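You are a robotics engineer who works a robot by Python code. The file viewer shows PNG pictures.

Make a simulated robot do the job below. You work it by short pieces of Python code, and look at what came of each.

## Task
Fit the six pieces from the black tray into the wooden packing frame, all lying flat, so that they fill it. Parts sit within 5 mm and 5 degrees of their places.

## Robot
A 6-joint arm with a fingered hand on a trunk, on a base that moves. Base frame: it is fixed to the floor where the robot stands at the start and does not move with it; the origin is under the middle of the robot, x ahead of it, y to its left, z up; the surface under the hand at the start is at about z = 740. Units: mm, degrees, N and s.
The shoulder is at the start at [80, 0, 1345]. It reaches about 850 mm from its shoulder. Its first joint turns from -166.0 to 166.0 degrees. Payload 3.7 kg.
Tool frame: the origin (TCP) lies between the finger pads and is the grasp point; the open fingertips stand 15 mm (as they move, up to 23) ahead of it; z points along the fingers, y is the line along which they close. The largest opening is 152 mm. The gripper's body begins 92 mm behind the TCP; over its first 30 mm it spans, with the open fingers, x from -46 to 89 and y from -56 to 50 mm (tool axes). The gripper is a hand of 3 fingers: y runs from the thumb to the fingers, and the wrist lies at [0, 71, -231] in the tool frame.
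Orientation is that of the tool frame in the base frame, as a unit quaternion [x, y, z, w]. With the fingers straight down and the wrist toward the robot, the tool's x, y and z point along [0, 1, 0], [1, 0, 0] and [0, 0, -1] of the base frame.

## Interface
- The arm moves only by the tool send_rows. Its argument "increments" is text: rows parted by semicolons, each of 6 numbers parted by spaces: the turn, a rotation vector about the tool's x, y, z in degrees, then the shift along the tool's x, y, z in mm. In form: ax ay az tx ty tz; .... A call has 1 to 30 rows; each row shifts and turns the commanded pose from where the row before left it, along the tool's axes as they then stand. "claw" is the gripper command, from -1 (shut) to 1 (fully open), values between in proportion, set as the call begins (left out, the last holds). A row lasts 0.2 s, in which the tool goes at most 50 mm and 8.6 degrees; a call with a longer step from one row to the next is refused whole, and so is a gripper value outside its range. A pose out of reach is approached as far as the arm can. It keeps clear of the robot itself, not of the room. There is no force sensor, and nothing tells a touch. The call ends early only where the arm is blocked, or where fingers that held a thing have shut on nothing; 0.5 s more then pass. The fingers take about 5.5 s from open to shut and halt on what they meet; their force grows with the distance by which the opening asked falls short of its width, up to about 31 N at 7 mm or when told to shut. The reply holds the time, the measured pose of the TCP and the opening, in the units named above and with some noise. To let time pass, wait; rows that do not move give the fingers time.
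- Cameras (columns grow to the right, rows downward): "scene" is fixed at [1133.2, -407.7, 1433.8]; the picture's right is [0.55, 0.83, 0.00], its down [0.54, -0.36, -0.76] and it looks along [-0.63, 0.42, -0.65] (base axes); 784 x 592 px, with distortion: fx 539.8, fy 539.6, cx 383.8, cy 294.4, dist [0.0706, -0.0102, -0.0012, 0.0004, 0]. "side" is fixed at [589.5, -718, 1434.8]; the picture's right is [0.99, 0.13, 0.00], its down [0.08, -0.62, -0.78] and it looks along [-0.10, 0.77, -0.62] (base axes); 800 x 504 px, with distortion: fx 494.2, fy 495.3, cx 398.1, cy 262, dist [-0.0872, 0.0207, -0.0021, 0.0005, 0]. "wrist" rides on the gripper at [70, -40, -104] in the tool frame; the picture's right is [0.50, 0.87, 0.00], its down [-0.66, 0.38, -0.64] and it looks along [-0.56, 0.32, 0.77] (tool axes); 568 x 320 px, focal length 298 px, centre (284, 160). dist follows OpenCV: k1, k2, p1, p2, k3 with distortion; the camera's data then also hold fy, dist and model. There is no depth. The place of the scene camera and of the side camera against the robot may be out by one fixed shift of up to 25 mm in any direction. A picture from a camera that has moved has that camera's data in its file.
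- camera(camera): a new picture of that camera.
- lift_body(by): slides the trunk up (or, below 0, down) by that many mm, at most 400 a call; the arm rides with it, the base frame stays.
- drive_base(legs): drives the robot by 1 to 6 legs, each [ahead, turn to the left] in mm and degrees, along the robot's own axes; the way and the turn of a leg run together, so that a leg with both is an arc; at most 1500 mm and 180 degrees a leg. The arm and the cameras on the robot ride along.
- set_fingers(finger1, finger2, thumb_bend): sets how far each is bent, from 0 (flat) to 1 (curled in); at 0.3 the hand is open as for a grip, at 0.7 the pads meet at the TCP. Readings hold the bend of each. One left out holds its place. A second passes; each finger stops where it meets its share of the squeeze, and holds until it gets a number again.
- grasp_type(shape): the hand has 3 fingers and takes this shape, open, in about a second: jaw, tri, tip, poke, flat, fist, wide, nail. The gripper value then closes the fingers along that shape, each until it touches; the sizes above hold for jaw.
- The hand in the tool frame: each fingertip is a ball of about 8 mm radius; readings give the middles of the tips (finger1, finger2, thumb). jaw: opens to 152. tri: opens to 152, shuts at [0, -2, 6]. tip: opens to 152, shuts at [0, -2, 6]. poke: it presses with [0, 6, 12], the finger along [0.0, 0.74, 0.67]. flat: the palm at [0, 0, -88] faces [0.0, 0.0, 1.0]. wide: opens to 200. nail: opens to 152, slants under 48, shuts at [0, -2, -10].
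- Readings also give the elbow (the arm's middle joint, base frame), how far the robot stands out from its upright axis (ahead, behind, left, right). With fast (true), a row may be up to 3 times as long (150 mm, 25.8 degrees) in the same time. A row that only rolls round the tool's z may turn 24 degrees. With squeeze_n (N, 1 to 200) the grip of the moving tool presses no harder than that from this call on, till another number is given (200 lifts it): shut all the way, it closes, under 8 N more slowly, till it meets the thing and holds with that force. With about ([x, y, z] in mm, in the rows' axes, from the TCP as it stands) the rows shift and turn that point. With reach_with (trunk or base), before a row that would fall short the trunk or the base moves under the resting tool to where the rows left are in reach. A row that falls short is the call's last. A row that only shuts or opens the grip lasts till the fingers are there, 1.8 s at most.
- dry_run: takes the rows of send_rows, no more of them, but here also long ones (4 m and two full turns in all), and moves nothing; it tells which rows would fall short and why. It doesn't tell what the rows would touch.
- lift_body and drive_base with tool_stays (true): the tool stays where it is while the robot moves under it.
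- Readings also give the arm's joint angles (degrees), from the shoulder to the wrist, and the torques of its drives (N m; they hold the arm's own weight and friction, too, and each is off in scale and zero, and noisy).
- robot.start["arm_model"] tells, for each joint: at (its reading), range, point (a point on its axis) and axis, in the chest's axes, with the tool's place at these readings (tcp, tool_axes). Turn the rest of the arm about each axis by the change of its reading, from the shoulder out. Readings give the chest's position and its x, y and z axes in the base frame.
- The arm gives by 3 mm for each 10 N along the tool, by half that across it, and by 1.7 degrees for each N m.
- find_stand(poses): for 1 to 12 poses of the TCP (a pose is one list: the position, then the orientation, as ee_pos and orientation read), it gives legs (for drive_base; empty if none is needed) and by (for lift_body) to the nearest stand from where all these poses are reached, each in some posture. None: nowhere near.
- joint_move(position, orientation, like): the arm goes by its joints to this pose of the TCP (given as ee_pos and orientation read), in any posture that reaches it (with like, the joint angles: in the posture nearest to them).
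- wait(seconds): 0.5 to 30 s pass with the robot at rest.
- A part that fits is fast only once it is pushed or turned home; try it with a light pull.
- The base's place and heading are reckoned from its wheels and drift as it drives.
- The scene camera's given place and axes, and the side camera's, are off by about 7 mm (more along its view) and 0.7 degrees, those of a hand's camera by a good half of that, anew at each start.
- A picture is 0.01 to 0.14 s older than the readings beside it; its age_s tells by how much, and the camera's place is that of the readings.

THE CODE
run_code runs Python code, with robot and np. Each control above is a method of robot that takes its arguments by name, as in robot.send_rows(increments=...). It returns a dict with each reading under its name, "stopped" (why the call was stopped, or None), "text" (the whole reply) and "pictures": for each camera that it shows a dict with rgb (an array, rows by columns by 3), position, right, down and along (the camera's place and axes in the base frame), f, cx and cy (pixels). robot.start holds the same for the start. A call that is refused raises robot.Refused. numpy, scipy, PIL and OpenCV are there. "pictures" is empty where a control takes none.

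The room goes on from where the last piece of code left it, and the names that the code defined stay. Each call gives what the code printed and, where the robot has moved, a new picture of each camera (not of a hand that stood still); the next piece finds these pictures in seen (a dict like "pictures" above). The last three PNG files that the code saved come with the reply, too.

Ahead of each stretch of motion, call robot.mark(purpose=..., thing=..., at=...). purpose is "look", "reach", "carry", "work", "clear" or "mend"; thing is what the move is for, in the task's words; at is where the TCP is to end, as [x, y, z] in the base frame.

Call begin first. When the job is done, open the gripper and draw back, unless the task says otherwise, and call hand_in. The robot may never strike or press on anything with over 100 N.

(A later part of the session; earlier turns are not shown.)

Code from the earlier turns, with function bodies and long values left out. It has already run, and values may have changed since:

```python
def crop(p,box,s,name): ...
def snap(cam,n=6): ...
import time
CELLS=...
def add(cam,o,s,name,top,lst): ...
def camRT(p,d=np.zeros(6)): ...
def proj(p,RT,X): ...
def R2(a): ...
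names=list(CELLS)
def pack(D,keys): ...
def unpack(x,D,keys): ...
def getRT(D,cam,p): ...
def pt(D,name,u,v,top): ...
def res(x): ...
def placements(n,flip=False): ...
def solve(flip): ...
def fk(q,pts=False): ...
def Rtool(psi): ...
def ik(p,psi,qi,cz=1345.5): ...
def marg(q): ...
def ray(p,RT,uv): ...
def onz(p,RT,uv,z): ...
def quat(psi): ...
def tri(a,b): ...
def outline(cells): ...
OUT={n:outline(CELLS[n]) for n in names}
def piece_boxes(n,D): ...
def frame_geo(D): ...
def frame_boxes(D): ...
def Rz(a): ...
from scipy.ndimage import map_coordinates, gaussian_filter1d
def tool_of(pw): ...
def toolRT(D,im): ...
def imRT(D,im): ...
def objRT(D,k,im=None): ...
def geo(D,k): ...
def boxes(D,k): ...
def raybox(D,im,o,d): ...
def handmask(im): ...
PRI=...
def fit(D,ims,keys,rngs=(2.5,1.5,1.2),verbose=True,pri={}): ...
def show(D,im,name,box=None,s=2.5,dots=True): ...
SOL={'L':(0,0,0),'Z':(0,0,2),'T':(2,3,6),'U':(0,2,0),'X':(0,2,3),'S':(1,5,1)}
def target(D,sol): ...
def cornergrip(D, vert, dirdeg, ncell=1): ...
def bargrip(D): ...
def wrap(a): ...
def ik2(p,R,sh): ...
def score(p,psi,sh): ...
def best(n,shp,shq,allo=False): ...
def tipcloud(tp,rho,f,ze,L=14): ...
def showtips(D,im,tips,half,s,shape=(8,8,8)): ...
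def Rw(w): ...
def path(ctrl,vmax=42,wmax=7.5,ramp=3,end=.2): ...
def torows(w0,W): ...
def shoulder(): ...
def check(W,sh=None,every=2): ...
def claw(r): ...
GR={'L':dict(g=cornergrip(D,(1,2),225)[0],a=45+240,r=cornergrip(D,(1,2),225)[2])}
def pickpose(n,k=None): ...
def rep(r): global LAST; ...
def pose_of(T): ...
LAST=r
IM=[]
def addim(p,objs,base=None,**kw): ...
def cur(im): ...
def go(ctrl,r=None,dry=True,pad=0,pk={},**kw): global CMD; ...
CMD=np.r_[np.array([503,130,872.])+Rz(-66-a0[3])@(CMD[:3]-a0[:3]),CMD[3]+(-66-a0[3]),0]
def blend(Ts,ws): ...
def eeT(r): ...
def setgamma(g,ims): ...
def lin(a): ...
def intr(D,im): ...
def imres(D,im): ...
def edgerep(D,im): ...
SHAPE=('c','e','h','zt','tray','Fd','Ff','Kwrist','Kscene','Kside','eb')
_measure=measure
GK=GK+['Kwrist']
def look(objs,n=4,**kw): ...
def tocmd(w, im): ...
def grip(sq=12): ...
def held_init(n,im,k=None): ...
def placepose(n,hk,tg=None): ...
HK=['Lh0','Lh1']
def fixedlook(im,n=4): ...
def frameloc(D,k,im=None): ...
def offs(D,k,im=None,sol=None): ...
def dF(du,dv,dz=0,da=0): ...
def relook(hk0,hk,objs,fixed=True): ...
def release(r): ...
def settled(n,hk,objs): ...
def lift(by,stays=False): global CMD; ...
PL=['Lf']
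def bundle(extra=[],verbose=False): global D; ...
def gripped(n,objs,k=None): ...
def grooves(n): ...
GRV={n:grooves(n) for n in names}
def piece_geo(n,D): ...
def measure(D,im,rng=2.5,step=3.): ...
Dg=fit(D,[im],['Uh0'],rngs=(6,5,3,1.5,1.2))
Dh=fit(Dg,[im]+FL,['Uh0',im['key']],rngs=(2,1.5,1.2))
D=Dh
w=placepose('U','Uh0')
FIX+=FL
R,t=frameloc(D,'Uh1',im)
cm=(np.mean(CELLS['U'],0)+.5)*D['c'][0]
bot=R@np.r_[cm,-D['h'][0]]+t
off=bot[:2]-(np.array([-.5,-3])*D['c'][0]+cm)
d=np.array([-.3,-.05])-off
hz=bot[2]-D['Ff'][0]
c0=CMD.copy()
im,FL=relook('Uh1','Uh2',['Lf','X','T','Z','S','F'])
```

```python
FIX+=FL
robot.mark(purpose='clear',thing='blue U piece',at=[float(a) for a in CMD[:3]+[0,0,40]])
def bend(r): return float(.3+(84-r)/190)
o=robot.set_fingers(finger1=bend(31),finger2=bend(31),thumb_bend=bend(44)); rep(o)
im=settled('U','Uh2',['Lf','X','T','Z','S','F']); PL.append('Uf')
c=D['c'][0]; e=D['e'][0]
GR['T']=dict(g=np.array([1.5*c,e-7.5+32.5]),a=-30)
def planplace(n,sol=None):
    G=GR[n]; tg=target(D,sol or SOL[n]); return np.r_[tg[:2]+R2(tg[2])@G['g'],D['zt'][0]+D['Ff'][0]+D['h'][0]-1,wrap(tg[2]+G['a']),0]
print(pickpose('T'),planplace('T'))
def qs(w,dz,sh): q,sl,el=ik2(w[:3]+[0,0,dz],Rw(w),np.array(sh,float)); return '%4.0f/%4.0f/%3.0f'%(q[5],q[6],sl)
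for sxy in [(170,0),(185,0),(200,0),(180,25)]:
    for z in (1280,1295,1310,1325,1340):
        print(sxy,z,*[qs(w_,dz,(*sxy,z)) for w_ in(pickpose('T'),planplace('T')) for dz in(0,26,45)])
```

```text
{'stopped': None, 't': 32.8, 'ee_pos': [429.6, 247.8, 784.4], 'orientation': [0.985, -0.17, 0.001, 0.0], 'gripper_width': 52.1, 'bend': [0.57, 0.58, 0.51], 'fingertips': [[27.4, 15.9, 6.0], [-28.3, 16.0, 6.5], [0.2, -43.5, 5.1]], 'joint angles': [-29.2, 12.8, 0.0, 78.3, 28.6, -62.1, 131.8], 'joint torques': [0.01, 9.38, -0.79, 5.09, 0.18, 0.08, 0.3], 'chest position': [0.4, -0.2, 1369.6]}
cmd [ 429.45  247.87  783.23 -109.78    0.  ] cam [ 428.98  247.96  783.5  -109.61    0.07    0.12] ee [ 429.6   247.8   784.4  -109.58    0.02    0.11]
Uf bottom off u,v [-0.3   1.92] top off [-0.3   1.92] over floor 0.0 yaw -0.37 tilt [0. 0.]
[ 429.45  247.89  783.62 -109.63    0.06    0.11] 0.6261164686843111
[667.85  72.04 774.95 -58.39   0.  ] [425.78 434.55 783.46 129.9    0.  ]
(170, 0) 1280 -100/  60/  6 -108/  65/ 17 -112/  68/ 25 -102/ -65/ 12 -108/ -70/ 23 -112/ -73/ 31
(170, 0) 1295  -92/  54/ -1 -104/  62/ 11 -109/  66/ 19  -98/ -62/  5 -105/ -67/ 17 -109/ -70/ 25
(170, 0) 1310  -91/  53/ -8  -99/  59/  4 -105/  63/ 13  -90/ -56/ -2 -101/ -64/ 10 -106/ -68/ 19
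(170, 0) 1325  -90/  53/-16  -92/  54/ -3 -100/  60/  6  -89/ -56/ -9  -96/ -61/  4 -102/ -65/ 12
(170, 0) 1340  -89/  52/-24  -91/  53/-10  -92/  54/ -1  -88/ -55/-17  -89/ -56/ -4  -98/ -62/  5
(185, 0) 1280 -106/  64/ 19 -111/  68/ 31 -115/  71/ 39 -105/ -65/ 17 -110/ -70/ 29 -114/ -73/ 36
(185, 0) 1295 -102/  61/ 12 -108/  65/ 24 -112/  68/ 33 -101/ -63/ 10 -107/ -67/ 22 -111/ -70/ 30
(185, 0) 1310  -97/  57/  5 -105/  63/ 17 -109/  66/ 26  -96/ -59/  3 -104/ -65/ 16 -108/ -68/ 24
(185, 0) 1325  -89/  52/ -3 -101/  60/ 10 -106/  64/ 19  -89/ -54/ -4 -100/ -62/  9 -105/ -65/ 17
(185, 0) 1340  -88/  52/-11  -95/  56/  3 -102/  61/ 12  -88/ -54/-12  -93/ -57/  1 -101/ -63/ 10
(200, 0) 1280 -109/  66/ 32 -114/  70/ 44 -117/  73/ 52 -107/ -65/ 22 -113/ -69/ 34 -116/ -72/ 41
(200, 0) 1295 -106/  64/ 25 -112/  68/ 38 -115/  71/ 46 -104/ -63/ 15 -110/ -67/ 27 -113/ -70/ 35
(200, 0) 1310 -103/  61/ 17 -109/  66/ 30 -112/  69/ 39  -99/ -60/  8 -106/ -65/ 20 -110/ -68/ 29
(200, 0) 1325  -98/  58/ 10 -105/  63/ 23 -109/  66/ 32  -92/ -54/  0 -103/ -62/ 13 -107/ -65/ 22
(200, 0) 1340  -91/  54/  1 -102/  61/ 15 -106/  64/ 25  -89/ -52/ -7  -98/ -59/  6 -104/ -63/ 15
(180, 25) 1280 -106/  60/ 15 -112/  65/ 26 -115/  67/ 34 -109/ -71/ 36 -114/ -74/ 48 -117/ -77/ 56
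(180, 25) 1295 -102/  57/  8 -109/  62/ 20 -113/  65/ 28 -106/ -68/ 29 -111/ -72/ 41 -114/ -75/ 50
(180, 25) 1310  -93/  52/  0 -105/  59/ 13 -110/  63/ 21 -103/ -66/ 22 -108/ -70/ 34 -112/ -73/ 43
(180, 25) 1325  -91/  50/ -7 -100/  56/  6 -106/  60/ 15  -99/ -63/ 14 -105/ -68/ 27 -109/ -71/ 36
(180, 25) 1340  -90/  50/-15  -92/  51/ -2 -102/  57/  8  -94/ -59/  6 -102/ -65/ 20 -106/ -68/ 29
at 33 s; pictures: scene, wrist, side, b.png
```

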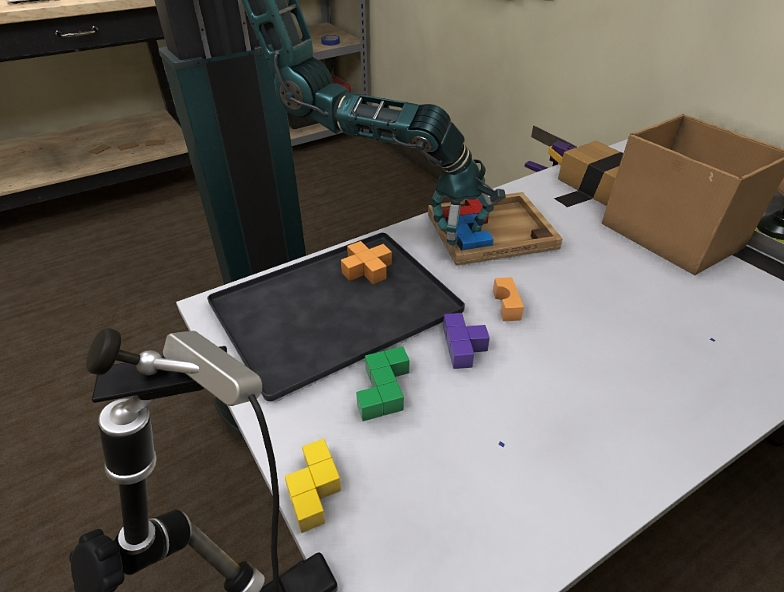

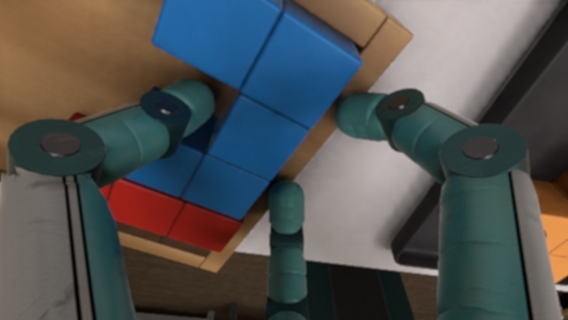

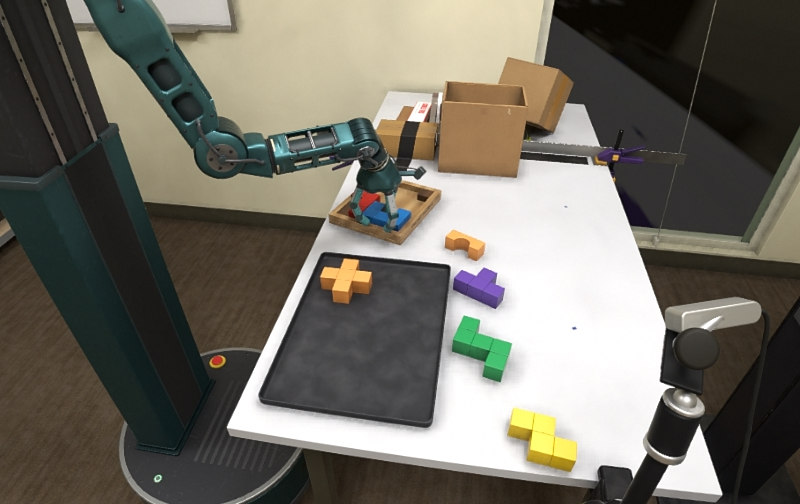

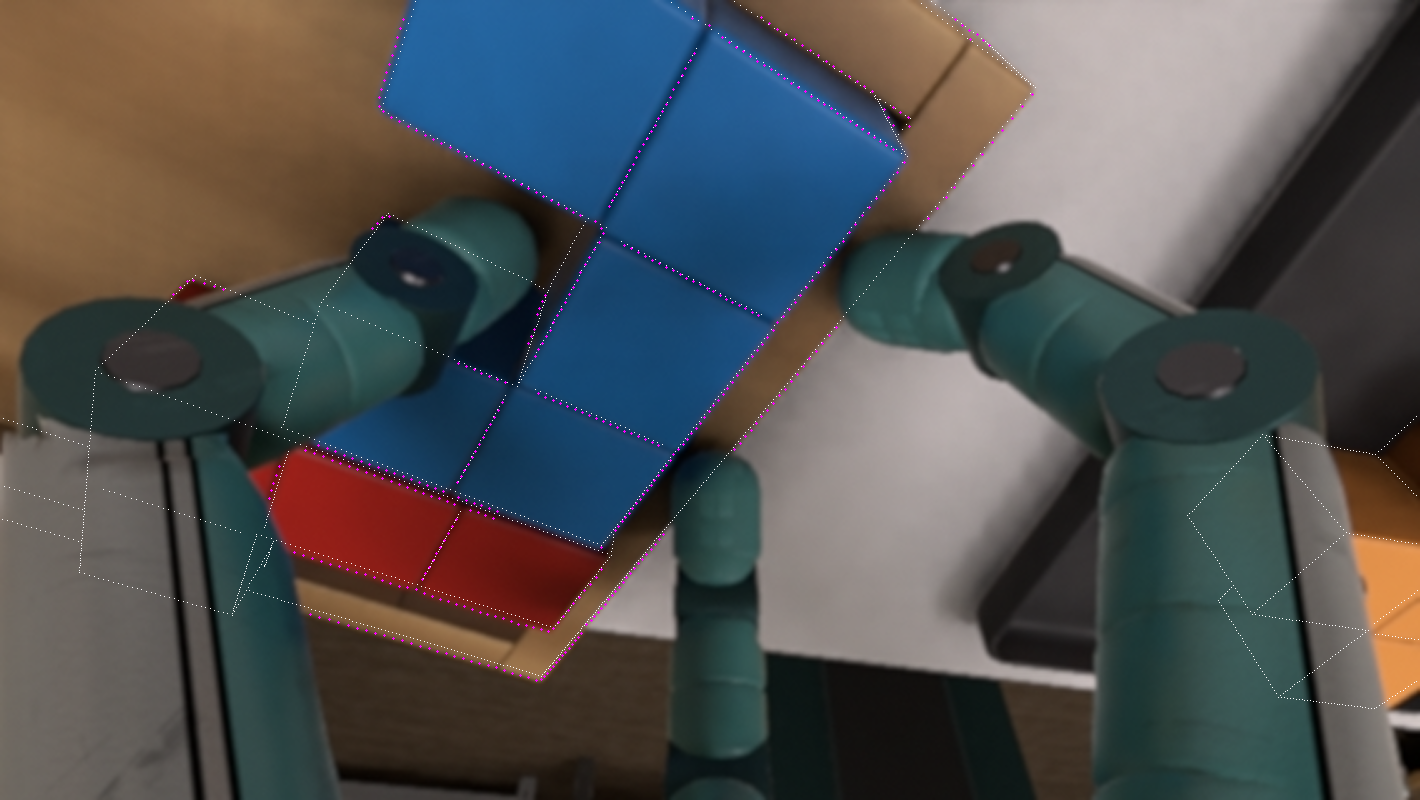

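```python
c0=CMD.copy()
robot.mark(purpose='work',thing='blue U piece',at=[float(a) for a in (c0+dF(0,-7.8))[:3]])
go([c0+dF(0,-7.8)],pk=dict(vmax=3,ramp=1,end=.5))
old=D['Uf'].copy(); D['Uf0']=old; im['objs']=['Uf0' if k=='Uf' else k for k in im['objs']]; HK.append('Uf0')
im=look(['Uf','Lf','X','T','Z','S','F'])
D.update(fit(D,[im],['Uf',im['key']],rngs=(8,6,3,1.5),verbose=False,pri={im['key']:(0,[1,1,1,.2,.2,.2])})); offs(D,'Uf'); print(cur(im)); show(D,im,'a.png')
```

```text
4 rows
{'stopped': None, 't': 34.1, 'ee_pos': [424.3, 239.6, 784.7], 'orientation': [0.985, -0.17, 0.001, 0.0], 'gripper_width': 52.5, 'bend': [0.57, 0.58, 0.51], 'fingertips': [[29.3, 15.6, 6.4], [-28.3, 16.0, 6.5], [0.0, -44.6, 5.8]], 'joint angles': [-28.4, 11.6, 0.0, 80.1, 28.8, -62.9, 131.3], 'joint torques': [0.29, 8.68, -0.04, 5.78, 0.15, 0.15, 0.23], 'chest position': [0.4, -0.1, 1369.6]}
cmd [ 426.77  240.55  783.23 -109.78    0.  ] cam [ 424.65  239.43  784.04 -109.52    0.11    0.07] ee [ 424.3   239.6   784.7  -109.58    0.02    0.11]
Uf bottom off u,v [-0.04 -0.68] top off [-0.04 -0.68] over floor 0.0 yaw -0.35 tilt [0. 0.]
[ 425.89  240.47  783.71 -109.66    0.06    0.06]
at 34 s; pictures: scene, wrist, side, a.png
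```

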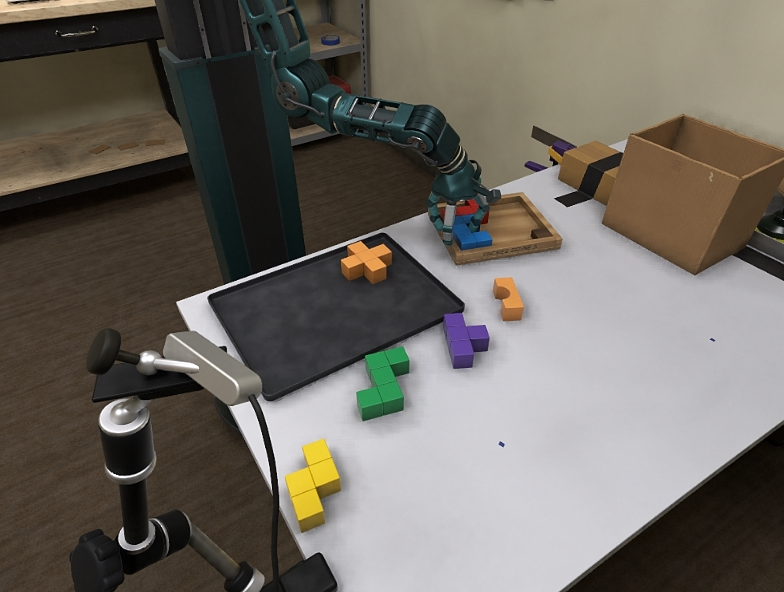

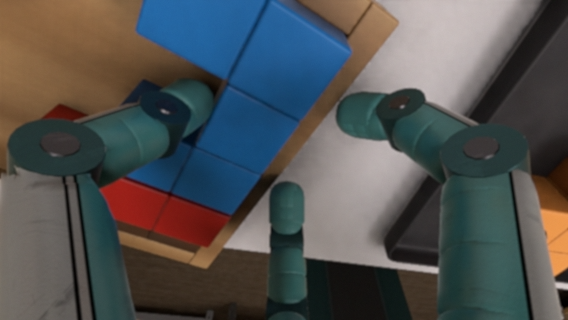

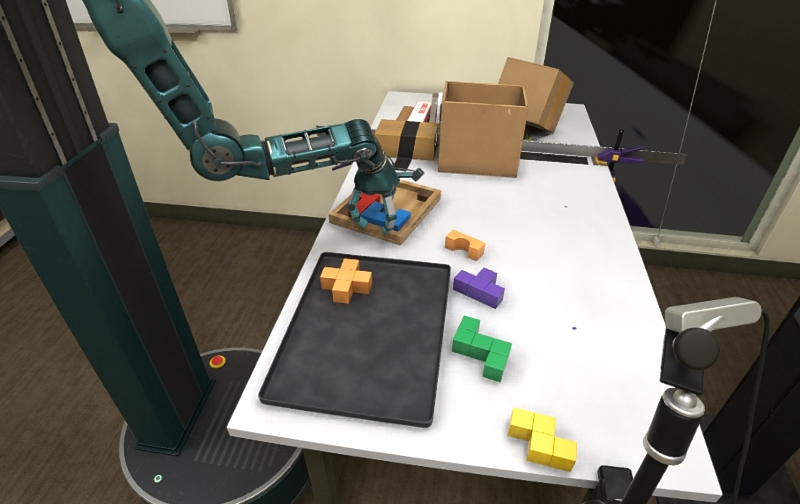

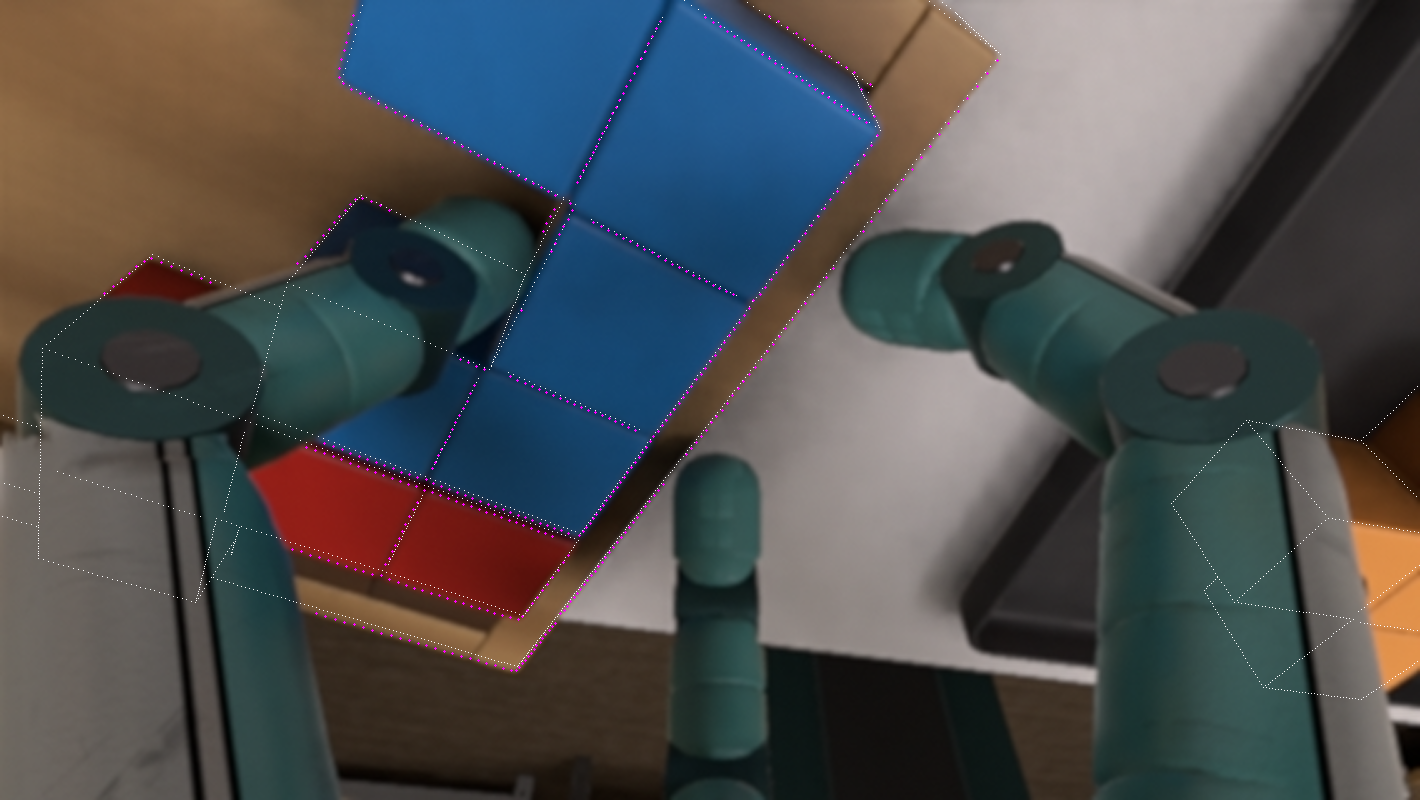

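```python
c0=CMD.copy()
robot.mark(purpose='clear',thing='blue U piece',at=[float(a) for a in (c0+dF(0,4,28))[:3]])
go([c0+dF(0,4,2),c0+dF(0,4,28)],pk=dict(vmax=14,ramp=2,end=.25))
w=pickpose('T'); robot.mark(purpose='reach',thing='purple T piece',at=[float(a) for a in w[:3]])
c0=CMD.copy(); w1=w+[-105,0,78+32,0,0]
go([c0+[25,-25,35,10,0],w1],r=46,pk=dict(vmax=40,ramp=3,end=.25))
im=look(['Uf','Lf','X','T','Z','S','F'])
D=fit(D,[im],[im['key']],rngs=(6,3,1.5),verbose=False,pri={im['key']:(0,[2,2,2,.3,.3,.3])}); FIX+=fixedlook(im)
b0=np.array(LAST['robot x, y, heading']); ch0=np.array(LAST['chest position']); ax0=np.array(LAST['chest axes'])
o=robot.drive_base(legs=[[105,0]]); print(o['text']); LAST=o
```

```text
5 rows
{'stopped': None, 't': 35.4, 'ee_pos': [429.8, 245.0, 812.8], 'orientation': [0.985, -0.17, 0.001, 0.0], 'gripper_width': 52.5, 'bend': [0.57, 0.57, 0.51], 'fingertips': [[29.3, 15.6, 6.4], [-28.3, 16.0, 6.5], [0.0, -44.6, 5.8]], 'joint angles': [-28.7, 12.0, 0.0, 85.7, 27.4, -68.0, 134.7], 'joint torques': [0.75, 9.69, -0.41, 5.58, 0.35, 0.22, 0.14], 'chest position': [0.4, -0.1, 1369.6]}
10 rows
{'stopped': None, 't': 37.8, 'ee_pos': [561.8, 70.1, 885.2], 'orientation': [0.963, 0.271, 0.002, -0.001], 'gripper_width': 75.8, 'bend': [0.5, 0.5, 0.5], 'fingertips': [[39.3, 22.1, 6.5], [-40.5, 22.8, 6.2], [0.3, -46.3, 6.3]], 'joint angles': [-1.2, 42.0, 0.0, 50.6, 36.5, -110.8, 67.3], 'joint torques': [0.57, 14.43, -0.6, 4.9, 0.33, -0.35, 0.19], 'chest position': [0.5, -0.3, 1369.6]}
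cmd [562.85  72.04 884.95 -58.39   0.  ] cam [561.1   70.31 885.32 -58.45  -0.07   0.35] ee [561.8   70.1  885.2  -58.57   0.05   0.25]
t: 39.6
ee_pos: [666.7, 71.6, 886.7]
orientation: [0.962, 0.272, 0.0, 0.001]
gripper_width: 75.8
shape: jaw
bend: [0.5, 0.5, 0.5]
fingertips: [[39.3, 22.1, 6.5], [-40.5, 22.8, 6.2], [0.3, -46.3, 6.3]]
joint angles: [-1.3, 42.4, 0.0, 49.8, 36.3, -110.6, 67.4]
joint torques: [0.4, 14.74, -0.49, 4.96, 0.41, -0.35, 0.14]
elbow: [438.8, 3.7, 1140.2]
trunk travel left (down, up): [-730.0, 110.0]
robot x, y, heading: [102.8, 1.0, 0.3]
stands out: [645.0, 268.0, 304.0, 304.0]
chest position: [105.5, 0.8, 1369.5]
chest axes: [[1.0, 0.0021, 0.0011], [-0.0021, 1.0, 0.0], [-0.0011, 0.0, 1.0]]
at 40 s; pictures: scene, wrist, side
```

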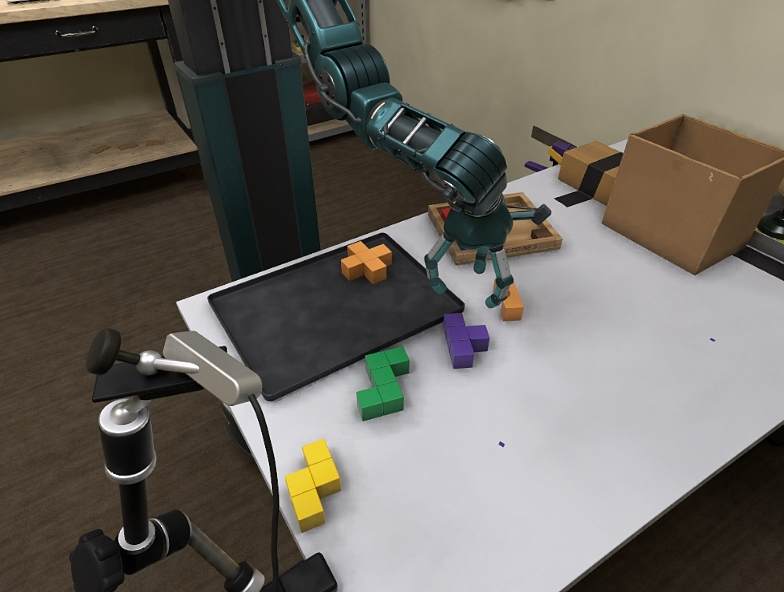

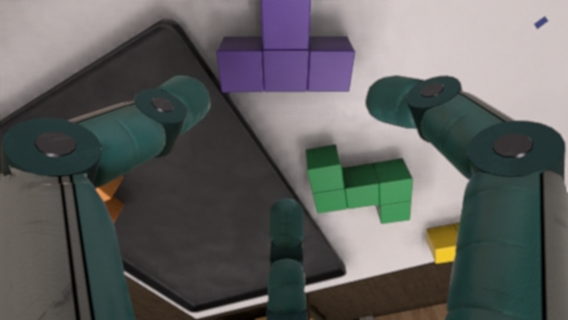

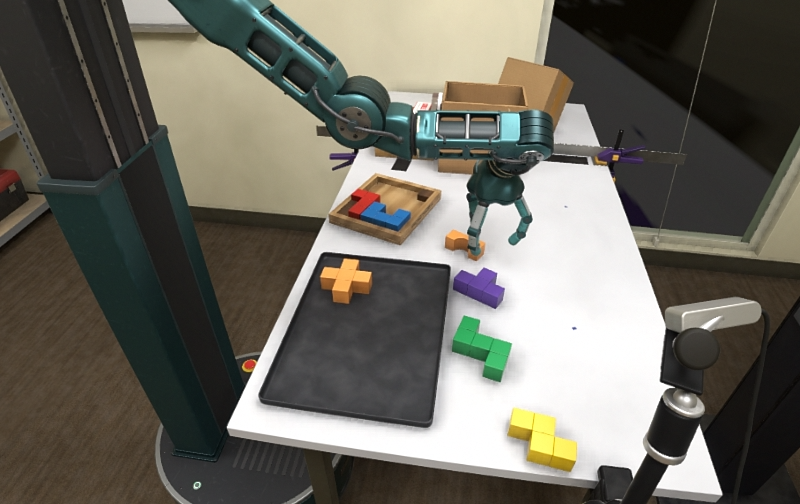

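```python
CMD=np.r_[np.array(LAST['chest position'])+Rz(.12)@(CMD[:3]-ch0),CMD[3]+.12,0]
BASE='b1'; D['b1']=np.zeros(3); PRI['b1']=(0,[4,4,.5]); GK=GK+['b1']
OB=['Uf','Lf','X','T','Z','S','F']
def locate(objs):
    im=look(objs); D.update(fit(D,[im],[im['key']],rngs=(7,4,2,1.5),verbose=False,pri={im['key']:(0,[3,3,2,.3,.3,.4])})); print(im['key'],D[im['key']],np.median(np.abs(imres(D,im)))); return im
im=locate(OB)
lift(-78)
im=locate(OB); bundle(['T'][:0]); print(D['b1']); show(D,im,'a.png'); print(pickpose('T'),cur(im))
```

```text
cmd [667.69  74.32 884.85 -58.27   0.  ] cam [665.74  72.47 884.89 -58.36   0.02  -0.08] ee [666.7   71.6  886.7  -58.42  -0.11  -0.03]
p14 [ 0.73  0.23  1.85  0.04 -0.08 -0.1 ] 0.6243867612343611
{'stopped': None, 't': 41.1, 'ee_pos': [666.2, 73.5, 807.6], 'orientation': [0.962, 0.272, -0.001, 0.001], 'gripper_width': 75.8, 'bend': [0.5, 0.5, 0.5], 'fingertips': [[39.3, 22.1, 6.5], [-40.5, 22.8, 6.2], [0.3, -46.3, 6.3]], 'joint angles': [-1.3, 42.3, 0.0, 49.9, 36.4, -110.7, 67.5], 'joint torques': [0.54, 15.29, -0.76, 4.88, 0.28, -0.19, 0.2], 'chest position': [106.6, 0.5, 1291.3]}
cmd [667.69  74.32 806.65 -58.27   0.  ] cam [666.5   73.9  806.74 -58.34   0.05   0.02] ee [666.2   73.5  807.6  -58.42  -0.08  -0.14]
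p15 [ 1.41 -0.38  1.7   0.    0.   -0.12] 0.8525435558988516
{'wrist': array([-1.66, -1.84, -2.73,  0.44,  0.17, -0.2 ]), 'Kwrist': array([0.91, 0.29, 0.8 , 0.52]), 'c': array([34.04]), 'e': array([1.01]), 'h': array([32.96]), 'zt': array([741.81]), 'F': array([431.66, 350.94, -20.07]), 'Fd': array([171.34, 205.48,  13.47,  26.75]), 'Ff': array([ 9.5 , 27.2 , 34.24, 67.46, 33.95, 34.43]), 'p15': array([ 0.27, -0.37,  1.3 , -0.05,  0.1 , -0.02])}
Lf bottom off u,v [-0.84 -0.79] top off [-0.84 -0.79] over floor 0.0 yaw -0.03 tilt [0. 0.]
Uf bottom off u,v [-0.17 -0.6 ] top off [-0.17 -0.6 ] over floor 0.0 yaw -0.31 tilt [0. 0.]
[ 1.01  1.05 -0.1 ]
[667.94  72.09 774.77 -58.3    0.  ] [668.34  73.46 808.25 -58.45  -0.    -0.15]
at 41 s; pictures: scene, wrist, side, a.png
```

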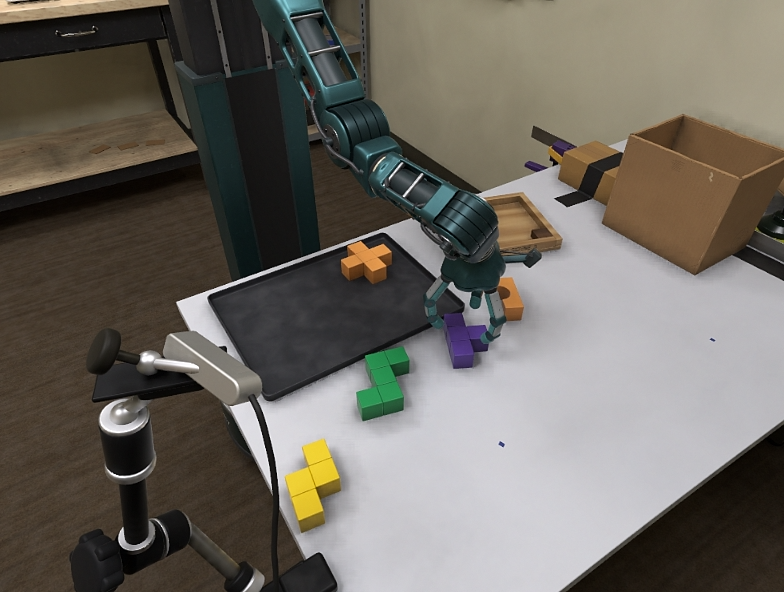

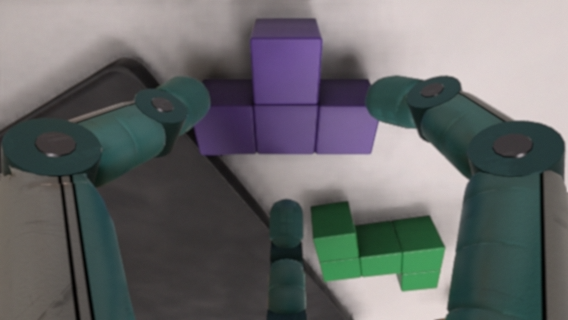

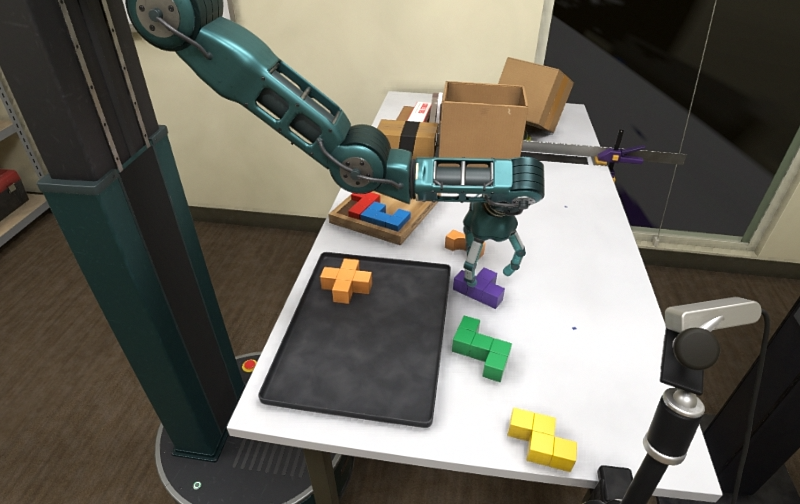

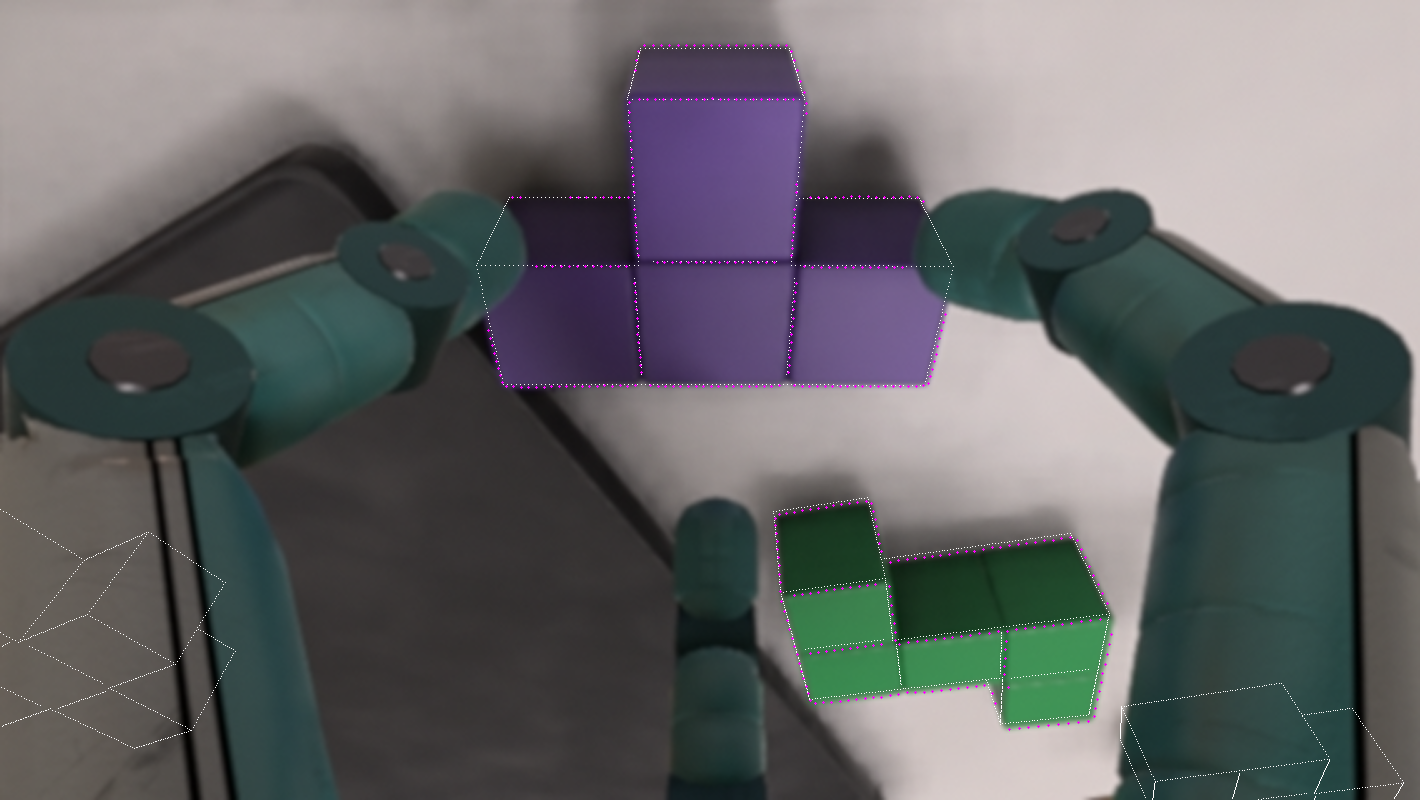

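```python
def allkeys(): return GK+HK+PL+[i['key'] for i in IM]
def meds(D): return [round(float(np.mean(np.minimum(np.abs(imres(D,i)),3))),2) for i in IM]
print(meds(D)); edgerep(D,IM[-1])
Dg=fit(D,FIX+IM,allkeys(),rngs=(3,2.5,2,2),verbose=False); print(meds(Dg)); print({k:Dg[k] for k in GK}); edgerep(Dg,IM[-1])
loose={i['key']:(0,[1.5,1.5,1.5,.3,.3,.3]) for i in IM}; loose['Kwrist']=(0,[3,8,8,4])
Dh=fit(Dg,IM,[k for k in allkeys() if k not in('scene','side','shift')],rngs=(3,2.5,2,2),verbose=False,pri=loose); print(meds(Dh)); print({k:Dh[k] for k in GK}); edgerep(Dh,IM[-1])
for i in IM: print(i['key'],Dg[i['key']],Dh[i['key']])
for k in PL: offs(Dg,k); offs(Dh,k)
```

```text
[0.6, 0.5, 0.8, 0.64, 0.57, 0.62, 0.72, 0.57, 0.8, 0.83, 0.73, 0.66, 0.65, 0.6, 0.78, 0.85]
T [(0, 54, 0.18), (1, 10, -0.24), (2, 13, 0.31), (3, 11, 0.82), (4, 20, 0.27), (5, 18, 0.3), (6, 12, 0.05), (7, 8, -0.01), (10, 14, -0.47), (12, 18, -0.85), (14, 10, -0.2), (18, 1, -0.05), (20, 5, 0.22), (21, 3, 0.38)]
Z [(0, 21, -0.13), (1, 1, 0.96), (2, 9, -0.08), (3, 10, 0.07), (4, 23, -0.14), (5, 7, -0.29), (6, 11, 0.2), (7, 13, -0.27), (12, 22, 0.08), (14, 12, 0.11), (18, 2, 0.39), (20, 8, 0.01), (22, 7, -0.42), (23, 10, 0.1)]
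T [(24, 12, 0.19), (25, 12, -0.02), (26, 16, -0.01)]
Z [(25, 10, 0.04), (26, 5, -0.14)]
[0.6, 0.52, 0.87, 0.68, 0.63, 0.67, 0.77, 0.57, 0.87, 0.99, 0.81, 0.69, 0.7, 0.61, 0.82, 0.94]
{'scene': array([-0.74,  3.01, -1.3 , -0.13, -0.5 ,  0.26]), 'side': array([-0.64, -3.33,  3.73, -0.24,  0.01, -0.49]), 'wrist': array([-1.75, -1.77, -2.63,  0.44,  0.22, -0.2 ]), 'shift': array([ 5.92, 12.77, -2.07]), 'c': array([34.05]), 'e': array([1.01]), 'h': array([33.]), 'zt': array([741.76]), 'tray': array([3.12]), 'X': array([339.89,  -0.43,  -1.42]), 'L': array([ 476.22, -114.8 ,    5.64]), 'U': array([ 380.22, -254.25,    6.1 ]), 'T': array([610.56,  73.53, -28.27]), 'Z': array([ 607.46, -128.78,  -15.57]), 'S': array([ 706.42, -292.42,  -10.23]), 'F': array([431.63, 351.04, -20.07]), 'Fd': array([171.45, 205.51,  13.45,  26.74]), 'Ff': array([ 9.46, 27.14, 34.24, 67.65, 34.01, 34.31]), 'Kwrist': array([0.82, 0.62, 1.04, 0.49]), 'b1': array([ 1.13,  1.37, -0.13])}
T [(0, 56, 0.18), (1, 10, -0.27), (2, 13, 0.32), (3, 18, 0.82), (4, 20, 0.31), (5, 18, 0.41), (6, 12, 0.05), (7, 8, -0.05), (10, 14, -0.49), (12, 18, -0.87), (14, 10, -0.23), (18, 1, -0.07), (20, 5, 0.13), (21, 5, 0.43)]
Z [(0, 21, -0.13), (1, 1, 0.94), (2, 9, -0.06), (3, 10, 0.08), (4, 23, -0.14), (5, 7, -0.32), (6, 11, 0.23), (7, 13, -0.3), (12, 22, 0.09), (14, 12, 0.13), (18, 2, 0.44), (20, 8, 0.0), (22, 9, -0.43), (23, 10, 0.1)]
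T [(24, 12, 0.16), (25, 12, -0.06), (26, 16, -0.01)]
Z [(25, 10, 0.02), (26, 5, -0.13)]
[0.53, 0.46, 0.83, 0.68, 0.6, 0.64, 0.72, 0.49, 0.75, 1.12, 0.82, 0.73, 0.71, 0.6, 0.79, 0.88]
{'scene': array([-0.74,  3.01, -1.3 , -0.13, -0.5 ,  0.26]), 'side': array([-0.64, -3.33,  3.73, -0.24,  0.01, -0.49]), 'wrist': array([-1.14, -2.09, -3.63,  0.15,  0.25, -0.14]), 'shift': array([ 5.92, 12.77, -2.07]), 'c': array([34.02]), 'e': array([1.05]), 'h': array([33.23]), 'zt': array([740.99]), 'tray': array([3.27]), 'X': array([340.37,  -0.57,  -1.47]), 'L': array([ 476.6 , -114.87,    5.62]), 'U': array([ 380.48, -253.79,    5.91]), 'T': array([610.83,  73.3 , -28.25]), 'Z': array([ 607.74, -129.06,  -15.57]), 'S': array([ 706.61, -292.65,   -9.75]), 'F': array([432.48, 350.85, -20.18]), 'Fd': array([171.44, 206.69,  13.4 ,  26.85]), 'Ff': array([ 9.55, 28.25, 34.24, 67.65, 34.22, 35.07]), 'Kwrist': array([1.48, 0.89, 2.7 , 0.65]), 'b1': array([ 0.96,  0.66, -0.07])}
T [(0, 56, 0.11), (1, 10, -0.42), (2, 13, 0.26), (3, 19, 0.68), (4, 19, 0.22), (5, 19, 0.36), (6, 12, -0.02), (7, 8, -0.08), (10, 14, -0.21), (12, 18, -0.51), (14, 10, 0.04), (18, 1, -0.06), (20, 5, 0.07), (21, 5, 0.24)]
Z [(0, 21, -0.13), (1, 1, 0.91), (2, 9, -0.09), (3, 10, 0.01), (4, 24, -0.2), (5, 7, -0.33), (6, 11, 0.12), (7, 13, -0.4), (12, 22, 0.17), (14, 12, 0.18), (18, 2, 0.51), (20, 8, -0.05), (22, 9, -0.4), (23, 10, 0.24)]
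T [(24, 12, 0.12), (25, 12, -0.12), (26, 16, -0.0)]
Z [(25, 10, 0.07)]
p0 [-0.    0.23  0.15 -0.28 -0.07 -0.12] [-0.12  0.13  1.63 -0.27 -0.01 -0.1 ]
p1 [ 0.5   0.18  0.58  0.03  0.06 -0.21] [ 0.5   0.27  0.81  0.03  0.1  -0.14]
p2 [-0.29 -1.5   0.08  0.12  0.03 -0.03] [-0.47 -1.49  0.06  0.16  0.04 -0.  ]
p3 [-0.21  0.22 -0.35  0.05 -0.17 -0.07] [-0.61  0.3  -0.54  0.04 -0.25  0.02]
p4 [-0.08 -0.52 -1.33 -0.15 -0.    0.17] [ 0.08 -0.4  -1.62 -0.33 -0.05  0.24]
p5 [-0.03 -0.38 -0.91 -0.13 -0.02  0.23] [-0.06 -0.54 -1.43 -0.24 -0.06  0.29]
p6 [-0.25 -0.14 -1.03 -0.19  0.05  0.13] [-0.14 -0.52 -1.46 -0.19  0.02  0.14]
p7 [ 0.11  0.93  0.01  0.11  0.29 -0.23] [-0.16  1.47 -0.24  0.13  0.39 -0.39]
p8 [ 0. -0.  0.  0.  0.  0.] [ 0.  0.  0.  0.  0. -0.]
p9 [-0.17  0.1  -0.77  0.05 -0.13  0.09] [ 0.17  0.03 -0.6   0.07 -0.24  0.09]
p10 [ 0.11  0.09  0.08 -0.07 -0.1   0.08] [ 0.3  -0.02 -0.09 -0.11 -0.13  0.08]
p11 [ 0.2  -0.05 -0.08  0.03 -0.1   0.08] [ 0.3  -0.27 -0.5   0.08 -0.06  0.03]
p12 [ 0.49  0.42 -0.26  0.05 -0.07  0.03] [ 0.58  0.22 -0.66  0.09 -0.03 -0.02]
p13 [-0.42  0.38  1.06  0.09 -0.22 -0.09] [-0.53  0.74  1.48  0.06 -0.21 -0.01]
p14 [-0.27  0.33  1.42  0.02  0.03  0.  ] [-0.08  0.59  1.93  0.02  0.07 -0.04]
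p15 [ 0.29 -0.31  1.35 -0.02  0.16 -0.02] [ 0.22 -0.5   1.14 -0.06  0.2  -0.02]
Lf bottom off u,v [-0.86 -0.77] top off [-0.86 -0.77] over floor 0.0 yaw -0.01 tilt [0. 0.]
Lf bottom off u,v [-0.73 -1.33] top off [-0.73 -1.33] over floor 0.0 yaw 0.06 tilt [0. 0.]
Uf bottom off u,v [-0.13 -0.57] top off [-0.13 -0.57] over floor 0.0 yaw -0.31 tilt [0. 0.]
Uf bottom off u,v [ 0.02 -1.15] top off [ 0.02 -1.15] over floor 0.0 yaw -0.29 tilt [0. 0.]
at 41 s; pictures: none, as the robot has not moved
```

```python
def edge_normals(n):
    V=OUT[n][0]; d=np.roll(V,-1,0)-V; d/=np.linalg.norm(d,axis=1)[:,None]; m=len(V)
    N=np.c_[d[:,1],-d[:,0],np.zeros(m)]; up=np.tile([0,0,1.],(m,1)); Np=np.roll(N,1,0)
    cv=np.cross(Np,N)[:,2]>0; g=len(GRV[n])
    return np.r_[N,N,N,np.zeros((g,3))],np.r_[up,-up,Np,np.zeros((g,3))],np.r_[np.ones(2*m,bool),cv,np.zeros(g,bool)]
EN={n:edge_normals(n) for n in names}
_measure2=measure
def measure(D,im,rng=2.5,step=3.):
    _measure2(D,im,rng,step); RT=imRT(D,im)
    for m in im['M']:
        k=m['k']
        if k[0]=='F': continue
        E=geo(D,k); R,t=objRT(D,k,im); X=E[m['ei'],0]+m['s'][:,None]*(E[m['ei'],1]-E[m['ei'],0]); v=(RT[1]-t)@R-X
        n1,n2,cv=[a[m['ei']] for a in EN[k[0]]]; a=(v*n1).sum(1); b=(v*n2).sum(1)
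        crease=cv&(a>0)&(b>0); sil=cv&~crease; o=np.zeros((len(X),3,3))
        o[sil,0]=np.where((np.abs(b)>np.abs(a))[:,None],-n2,-n1)[sil]
        o[crease,1]=-.5*(n1+n2)[crease]
        o[m['ei']>=3*len(OUT[k[0]][0]),2]=[0,0,-.5]
        m['o']=o
        if im['cam']=='wrist': m['sig']=np.hypot(m['sig'],np.where(crease,.2,.05)*300/np.linalg.norm(v,axis=1))
def imres(D,im):
    RT=imRT(D,im); r=[]; p=intr(D,im)
    for m in im['M']:
        E=geo(D,m['k']); R,t=objRT(D,m['k'],im)
        X=E[m['ei'],0]+m['s'][:,None]*(E[m['ei'],1]-E[m['ei'],0])
        if 'o' in m and 'bv' in D: X=X+np.einsum('ijk,j->ik',m['o'],D['bv'])
        r.append(((proj(p,RT,X@R.T+t)-m['uv'])*m['n']).sum(1)/m['sig'])
    return np.concatenate(r) if r else np.zeros(0)
_show=show
def show(D,im,name,box=None,s=2.5,dots=True):
    i2=dict(im); i2['p']=dict(intr(D,im),rgb=im['p']['rgb']); _show(D,i2,name,box,s,dots)
SHAPE=SHAPE+('bv',); Dg['bv']=np.array([.5,.5,.5]); GK=GK+['bv']
for i in IM: PRI[i['key']]=(0,[.6,.6,.9,.15,.15,.15])
Dg=fit(Dg,FIX+IM,allkeys(),rngs=(2.5,2,2),verbose=False); print(meds(Dg)); print({k:Dg[k] for k in GK}); edgerep(Dg,IM[-1]); edgerep(Dg,IM[9])
Dh=fit(Dg,IM,[k for k in allkeys() if k not in('scene','side','shift')],rngs=(2.5,2,2),verbose=False,pri=loose); print(meds(Dh)); print({k:Dh[k] for k in GK})
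for i in IM: print(i['key'],Dg[i['key']],Dh[i['key']])
for k in PL: offs(Dg,k); offs(Dh,k)
for k,i in(('Lh1',4),('Lh2',5),('Uh1',9),('Uh2',10)): offs(Dg,k,IM[i])
```

```text
[0.52, 0.45, 0.52, 0.49, 0.56, 0.53, 0.55, 0.43, 0.46, 0.84, 0.61, 0.61, 0.55, 0.44, 0.72, 0.8]
{'scene': array([-0.82,  3.27, -1.07, -0.1 , -0.47,  0.28]), 'side': array([-0.71, -3.62,  3.42, -0.24, -0.01, -0.44]), 'wrist': array([-2.75, -0.99, -1.02,  0.63,  0.09, -0.14]), 'shift': array([ 5.48, 12.33, -1.46]), 'c': array([34.05]), 'e': array([0.79]), 'h': array([33.02]), 'zt': array([742.1]), 'tray': array([3.35]), 'X': array([338.89,  -0.07,  -1.44]), 'L': array([ 475.47, -114.52,    5.61]), 'U': array([ 379.33, -254.25,    6.04]), 'T': array([609.69,  73.69, -28.32]), 'Z': array([ 606.6 , -128.76,  -15.58]), 'S': array([ 705.56, -292.64,  -10.28]), 'F': array([430.74, 351.68, -20.11]), 'Fd': array([171.63, 205.58,  13.49,  26.8 ]), 'Ff': array([ 9.54, 27.32, 34.34, 67.55, 33.92, 34.59]), 'Kwrist': array([ 0.  , -0.45,  0.28,  0.2 ]), 'b1': array([ 1.03,  1.08, -0.11]), 'bv': array([ 0.29,  1.17, -0.26])}
T [(0, 56, 0.09), (1, 10, -0.05), (2, 13, 0.48), (3, 14, 1.23), (4, 20, 0.27), (5, 18, 0.7), (6, 12, 0.18), (7, 8, 0.03), (10, 14, -0.37), (12, 18, -0.65), (14, 10, -0.14), (18, 1, 0.09), (20, 5, 0.65), (21, 5, 0.18)]
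Z [(0, 21, -0.08), (1, 1, 0.77), (2, 9, 0.0), (3, 10, 0.09), (4, 23, 0.17), (5, 7, -0.03), (6, 11, 0.49), (7, 13, -0.08), (12, 22, -0.04), (14, 12, -0.03), (18, 2, 0.06), (20, 8, 0.11), (22, 9, -0.23), (23, 10, -0.14)]
T [(24, 12, 0.19), (25, 13, -0.01), (26, 16, -0.1)]
Z [(25, 10, 0.26), (26, 5, -0.11), (27, 7, 0.96)]
Uh1 [(0, 37, 0.06), (1, 28, -1.87), (2, 11, -0.08), (3, 28, -0.04), (4, 5, -0.46), (5, 2, -0.42), (7, 19, -2.01), (9, 14, -0.12), (12, 3, 0.08), (13, 7, -0.55), (17, 6, 0.4), (22, 9, -0.24)]
Lf [(3, 11, -0.14), (4, 4, -0.2), (9, 11, -0.08), (16, 9, -0.21)]
X [(6, 2, -0.17), (17, 1, -0.47), (18, 9, 0.04), (19, 7, -0.42), (30, 1, -1.36), (31, 7, 1.07), (32, 3, -0.4)]
F [(0, 14, 0.01), (3, 34, -0.06), (4, 2, -0.49), (5, 4, -0.01), (7, 6, 0.18), (12, 2, 0.25), (15, 8, 0.07)]
Uh1 [(24, 18, -0.12), (25, 13, -0.17), (26, 21, 0.27), (27, 24, -0.05)]
[0.45, 0.42, 0.49, 0.47, 0.52, 0.51, 0.52, 0.4, 0.43, 0.88, 0.58, 0.65, 0.57, 0.42, 0.64, 0.67]
{'scene': array([-0.82,  3.27, -1.07, -0.1 , -0.47,  0.28]), 'side': array([-0.71, -3.62,  3.42, -0.24, -0.01, -0.44]), 'wrist': array([-2.73, -0.93, -1.33,  0.51,  0.05, -0.12]), 'shift': array([ 5.48, 12.33, -1.46]), 'c': array([34.07]), 'e': array([0.78]), 'h': array([33.44]), 'zt': array([740.82]), 'tray': array([4.18]), 'X': array([338.7 ,  -0.44,  -1.4 ]), 'L': array([ 475.49, -114.85,    5.67]), 'U': array([ 379.42, -254.76,    6.03]), 'T': array([609.43,  73.42, -28.27]), 'Z': array([ 606.67, -129.57,  -15.46]), 'S': array([ 706.96, -293.74,   -8.99]), 'F': array([430.79, 351.19, -20.17]), 'Fd': array([171.71, 205.66,  13.43,  27.96]), 'Ff': array([10.64, 29.57, 34.34, 67.55, 34.05, 34.72]), 'Kwrist': array([ 0.22, -1.11,  0.97,  0.37]), 'b1': array([ 0.8 ,  0.39, -0.03]), 'bv': array([0.51, 1.17, 0.07])}
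p0 [ 0.01  0.27 -1.3  -0.29 -0.04 -0.08] [ 0.2  -0.18 -1.05 -0.3   0.14 -0.14]
p1 [ 0.1   0.05  0.5   0.11  0.04 -0.18] [-0.35  0.47  0.5   0.06  0.07 -0.08]
p2 [-0.18 -1.49  0.24  0.17  0.03 -0.04] [-0.3  -1.48  0.17  0.16  0.1   0.02]
p3 [ 0.11  0.25 -0.26  0.1  -0.09 -0.13] [ 0.02  0.22 -0.38  0.09  0.07 -0.06]
p4 [-0.09 -0.08 -1.18 -0.19  0.01  0.18] [-0.06  0.34 -1.09 -0.39 -0.08  0.22]
p5 [-0.05  0.01 -0.76 -0.18 -0.    0.24] [ 0.03  0.23 -0.71 -0.32 -0.1   0.28]
p6 [-0.3   0.06 -0.94 -0.2   0.03  0.18] [-0.16 -0.04 -0.88 -0.21 -0.03  0.15]
p7 [ 0.12  0.59  0.41  0.06  0.15 -0.2 ] [ 0.21  0.31  0.32  0.13  0.17 -0.23]
p8 [0. 0. 0. 0. 0. 0.] [ 0. -0.  0.  0. -0.  0.]
p9 [-0.26 -0.   -0.74  0.07 -0.06  0.08] [-0.18 -0.08 -0.34  0.08 -0.21  0.04]
p10 [ 0.15 -0.06  0.24 -0.07 -0.02  0.02] [ 0.31 -0.13  0.56 -0.13 -0.13  0.01]
p11 [ 0.24 -0.16  0.06 -0.06  0.02  0.03] [ 0.38 -0.32  0.23 -0.04 -0.05 -0.02]
p12 [ 0.6   0.36  0.07 -0.07 -0.03  0.04] [ 0.69  0.17  0.18 -0.04 -0.07 -0.04]
p13 [-0.48  0.17  0.76  0.14 -0.17 -0.08] [-0.9   0.46  0.8   0.17 -0.13  0.02]
p14 [-0.46  0.08  1.34  0.14 -0.02  0.  ] [-0.29  0.25  1.04  0.12  0.08 -0.02]
p15 [ 0.48 -0.06  1.5   0.07  0.16 -0.03] [ 0.41 -0.19  0.58 -0.02  0.18 -0.02]
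Lf bottom off u,v [-0.83 -0.65] top off [-0.83 -0.65] over floor -0.0 yaw -0.08 tilt [0. 0.]
Lf bottom off u,v [-0.69 -0.45] top off [-0.69 -0.45] over floor 0.0 yaw -0.04 tilt [0. 0.]
Uf bottom off u,v [ 0.12 -0.49] top off [ 0.12 -0.49] over floor -0.0 yaw -0.33 tilt [0. 0.]
Uf bottom off u,v [ 0.18 -0.32] top off [ 0.18 -0.32] over floor 0.0 yaw -0.33 tilt [0. 0.]
Lh1 bottom off u,v [ 0.83 -0.23] top off [ 0.53 -0.26] over floor 24.5 yaw -0.04 tilt [0.53 0.05]
Lh2 bottom off u,v [-0.49 -0.69] top off [-0.5  -0.89] over floor 1.0 yaw 0.08 tilt [0.02 0.34]
Uh1 bottom off u,v [-0.87 -0.6 ] top off [-0.38 -0.1 ] over floor 40.6 yaw 0.11 tilt [-0.85 -0.85]
Uh2 bottom off u,v [0.34 0.67] top off [0.24 1.05] over floor 0.6 yaw 0.22 tilt [ 0.16 -0.67]
at 41 s; pictures: none, as the robot has not moved
```

```python
_measure3=measure
def measure(D,im,rng=2.5,step=3.):
    _measure3(D,im,rng,step)
    if im['cam']=='wrist':
        for m in im['M']:
            if 'o' in m: m['sig']=m['sig']*np.where(np.abs(m['o'][:,1]).sum(1)>0,2.5,1)
PRI['Kwrist']=(0,[.05,.1,.1,.2]); PRI['bv']=([.5,.7,.2],[.2,.2,.2]); D=Dg
bundle(); print(D['bv'],D['tray'],meds(D))
im=IM[-1]; w=tocmd(pickpose('T'),im); print(w,CMD)
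go([w+[0,0,16,0,0],w],pk=dict(vmax=13,ramp=2,end=.3))
grip(12)
im=gripped('T',['X','Z','S','F','Lf','Uf'])
```

```text
{'wrist': array([-2.6 , -0.88, -0.74,  0.64,  0.12, -0.14]), 'Kwrist': array([-0.05, -0.19,  0.08,  0.17]), 'c': array([34.05]), 'e': array([0.79]), 'h': array([33.01]), 'zt': array([742.12]), 'F': array([430.56, 351.53, -20.11]), 'Fd': array([171.63, 205.56,  13.49,  26.77]), 'Ff': array([ 9.54, 27.29, 34.31, 67.46, 33.91, 34.58]), 'p15': array([ 0.41, -0.06,  1.42,  0.08,  0.1 , -0.01])}
Lf bottom off u,v [-0.81 -0.6 ] top off [-0.81 -0.6 ] over floor -0.0 yaw -0.14 tilt [0. 0.]
Uf bottom off u,v [ 0.11 -0.47] top off [ 0.11 -0.47] over floor -0.0 yaw -0.32 tilt [0. 0.]
[ 0.28  0.7  -0.34] [3.4] [0.48, 0.36, 0.48, 0.34, 0.44, 0.42, 0.44, 0.38, 0.42, 0.55, 0.54, 0.54, 0.52, 0.4, 0.63, 0.63]
[666.28  72.81 773.41 -58.15   0.  ] [667.69  74.32 806.65 -58.27   0.  ]
5 rows
{'stopped': None, 't': 42.4, 'ee_pos': [663.7, 73.4, 773.3], 'orientation': [0.962, 0.272, -0.001, 0.001], 'gripper_width': 75.8, 'bend': [0.5, 0.5, 0.5], 'fingertips': [[39.3, 22.1, 6.5], [-40.5, 22.8, 6.2], [0.3, -46.3, 6.3]], 'joint angles': [-1.2, 43.6, 0.0, 40.1, 34.8, -103.7, 62.2], 'joint torques': [0.85, 14.24, -0.64, 5.02, 0.41, -0.42, 0.11], 'chest position': [106.7, 0.4, 1291.3]}
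{'stopped': None, 't': 44.7, 'ee_pos': [663.5, 73.2, 772.9], 'orientation': [0.962, 0.272, -0.001, 0.001], 'gripper_width': 40.1, 'bend': [0.61, 0.58, 0.6], 'fingertips': [[23.1, 13.1, 6.3], [-27.5, 15.6, 5.5], [0.0, -25.2, 6.7]], 'joint angles': [-1.2, 43.5, 0.0, 40.2, 34.8, -103.8, 62.1], 'joint torques': [0.35, 14.92, -0.54, 4.95, 0.45, -0.39, 0.2], 'chest position': [106.8, 0.5, 1291.3]}
cmd [666.28  72.81 773.41 -58.15   0.  ] cam [664.64  72.37 773.23 -58.36   0.05  -0.13] ee [663.5   73.2  772.9  -58.42  -0.08  -0.14]
[ 47.59 -30.42 120.06   1.85   0.     0.  ] -> [ 49.77 -30.31 120.6    1.12  -0.01   0.67] [ 0.04 -0.5   0.71 -0.04  0.12 -0.05] 0.3778244635058995
at 45 s; pictures: scene, wrist, side, a.png
```

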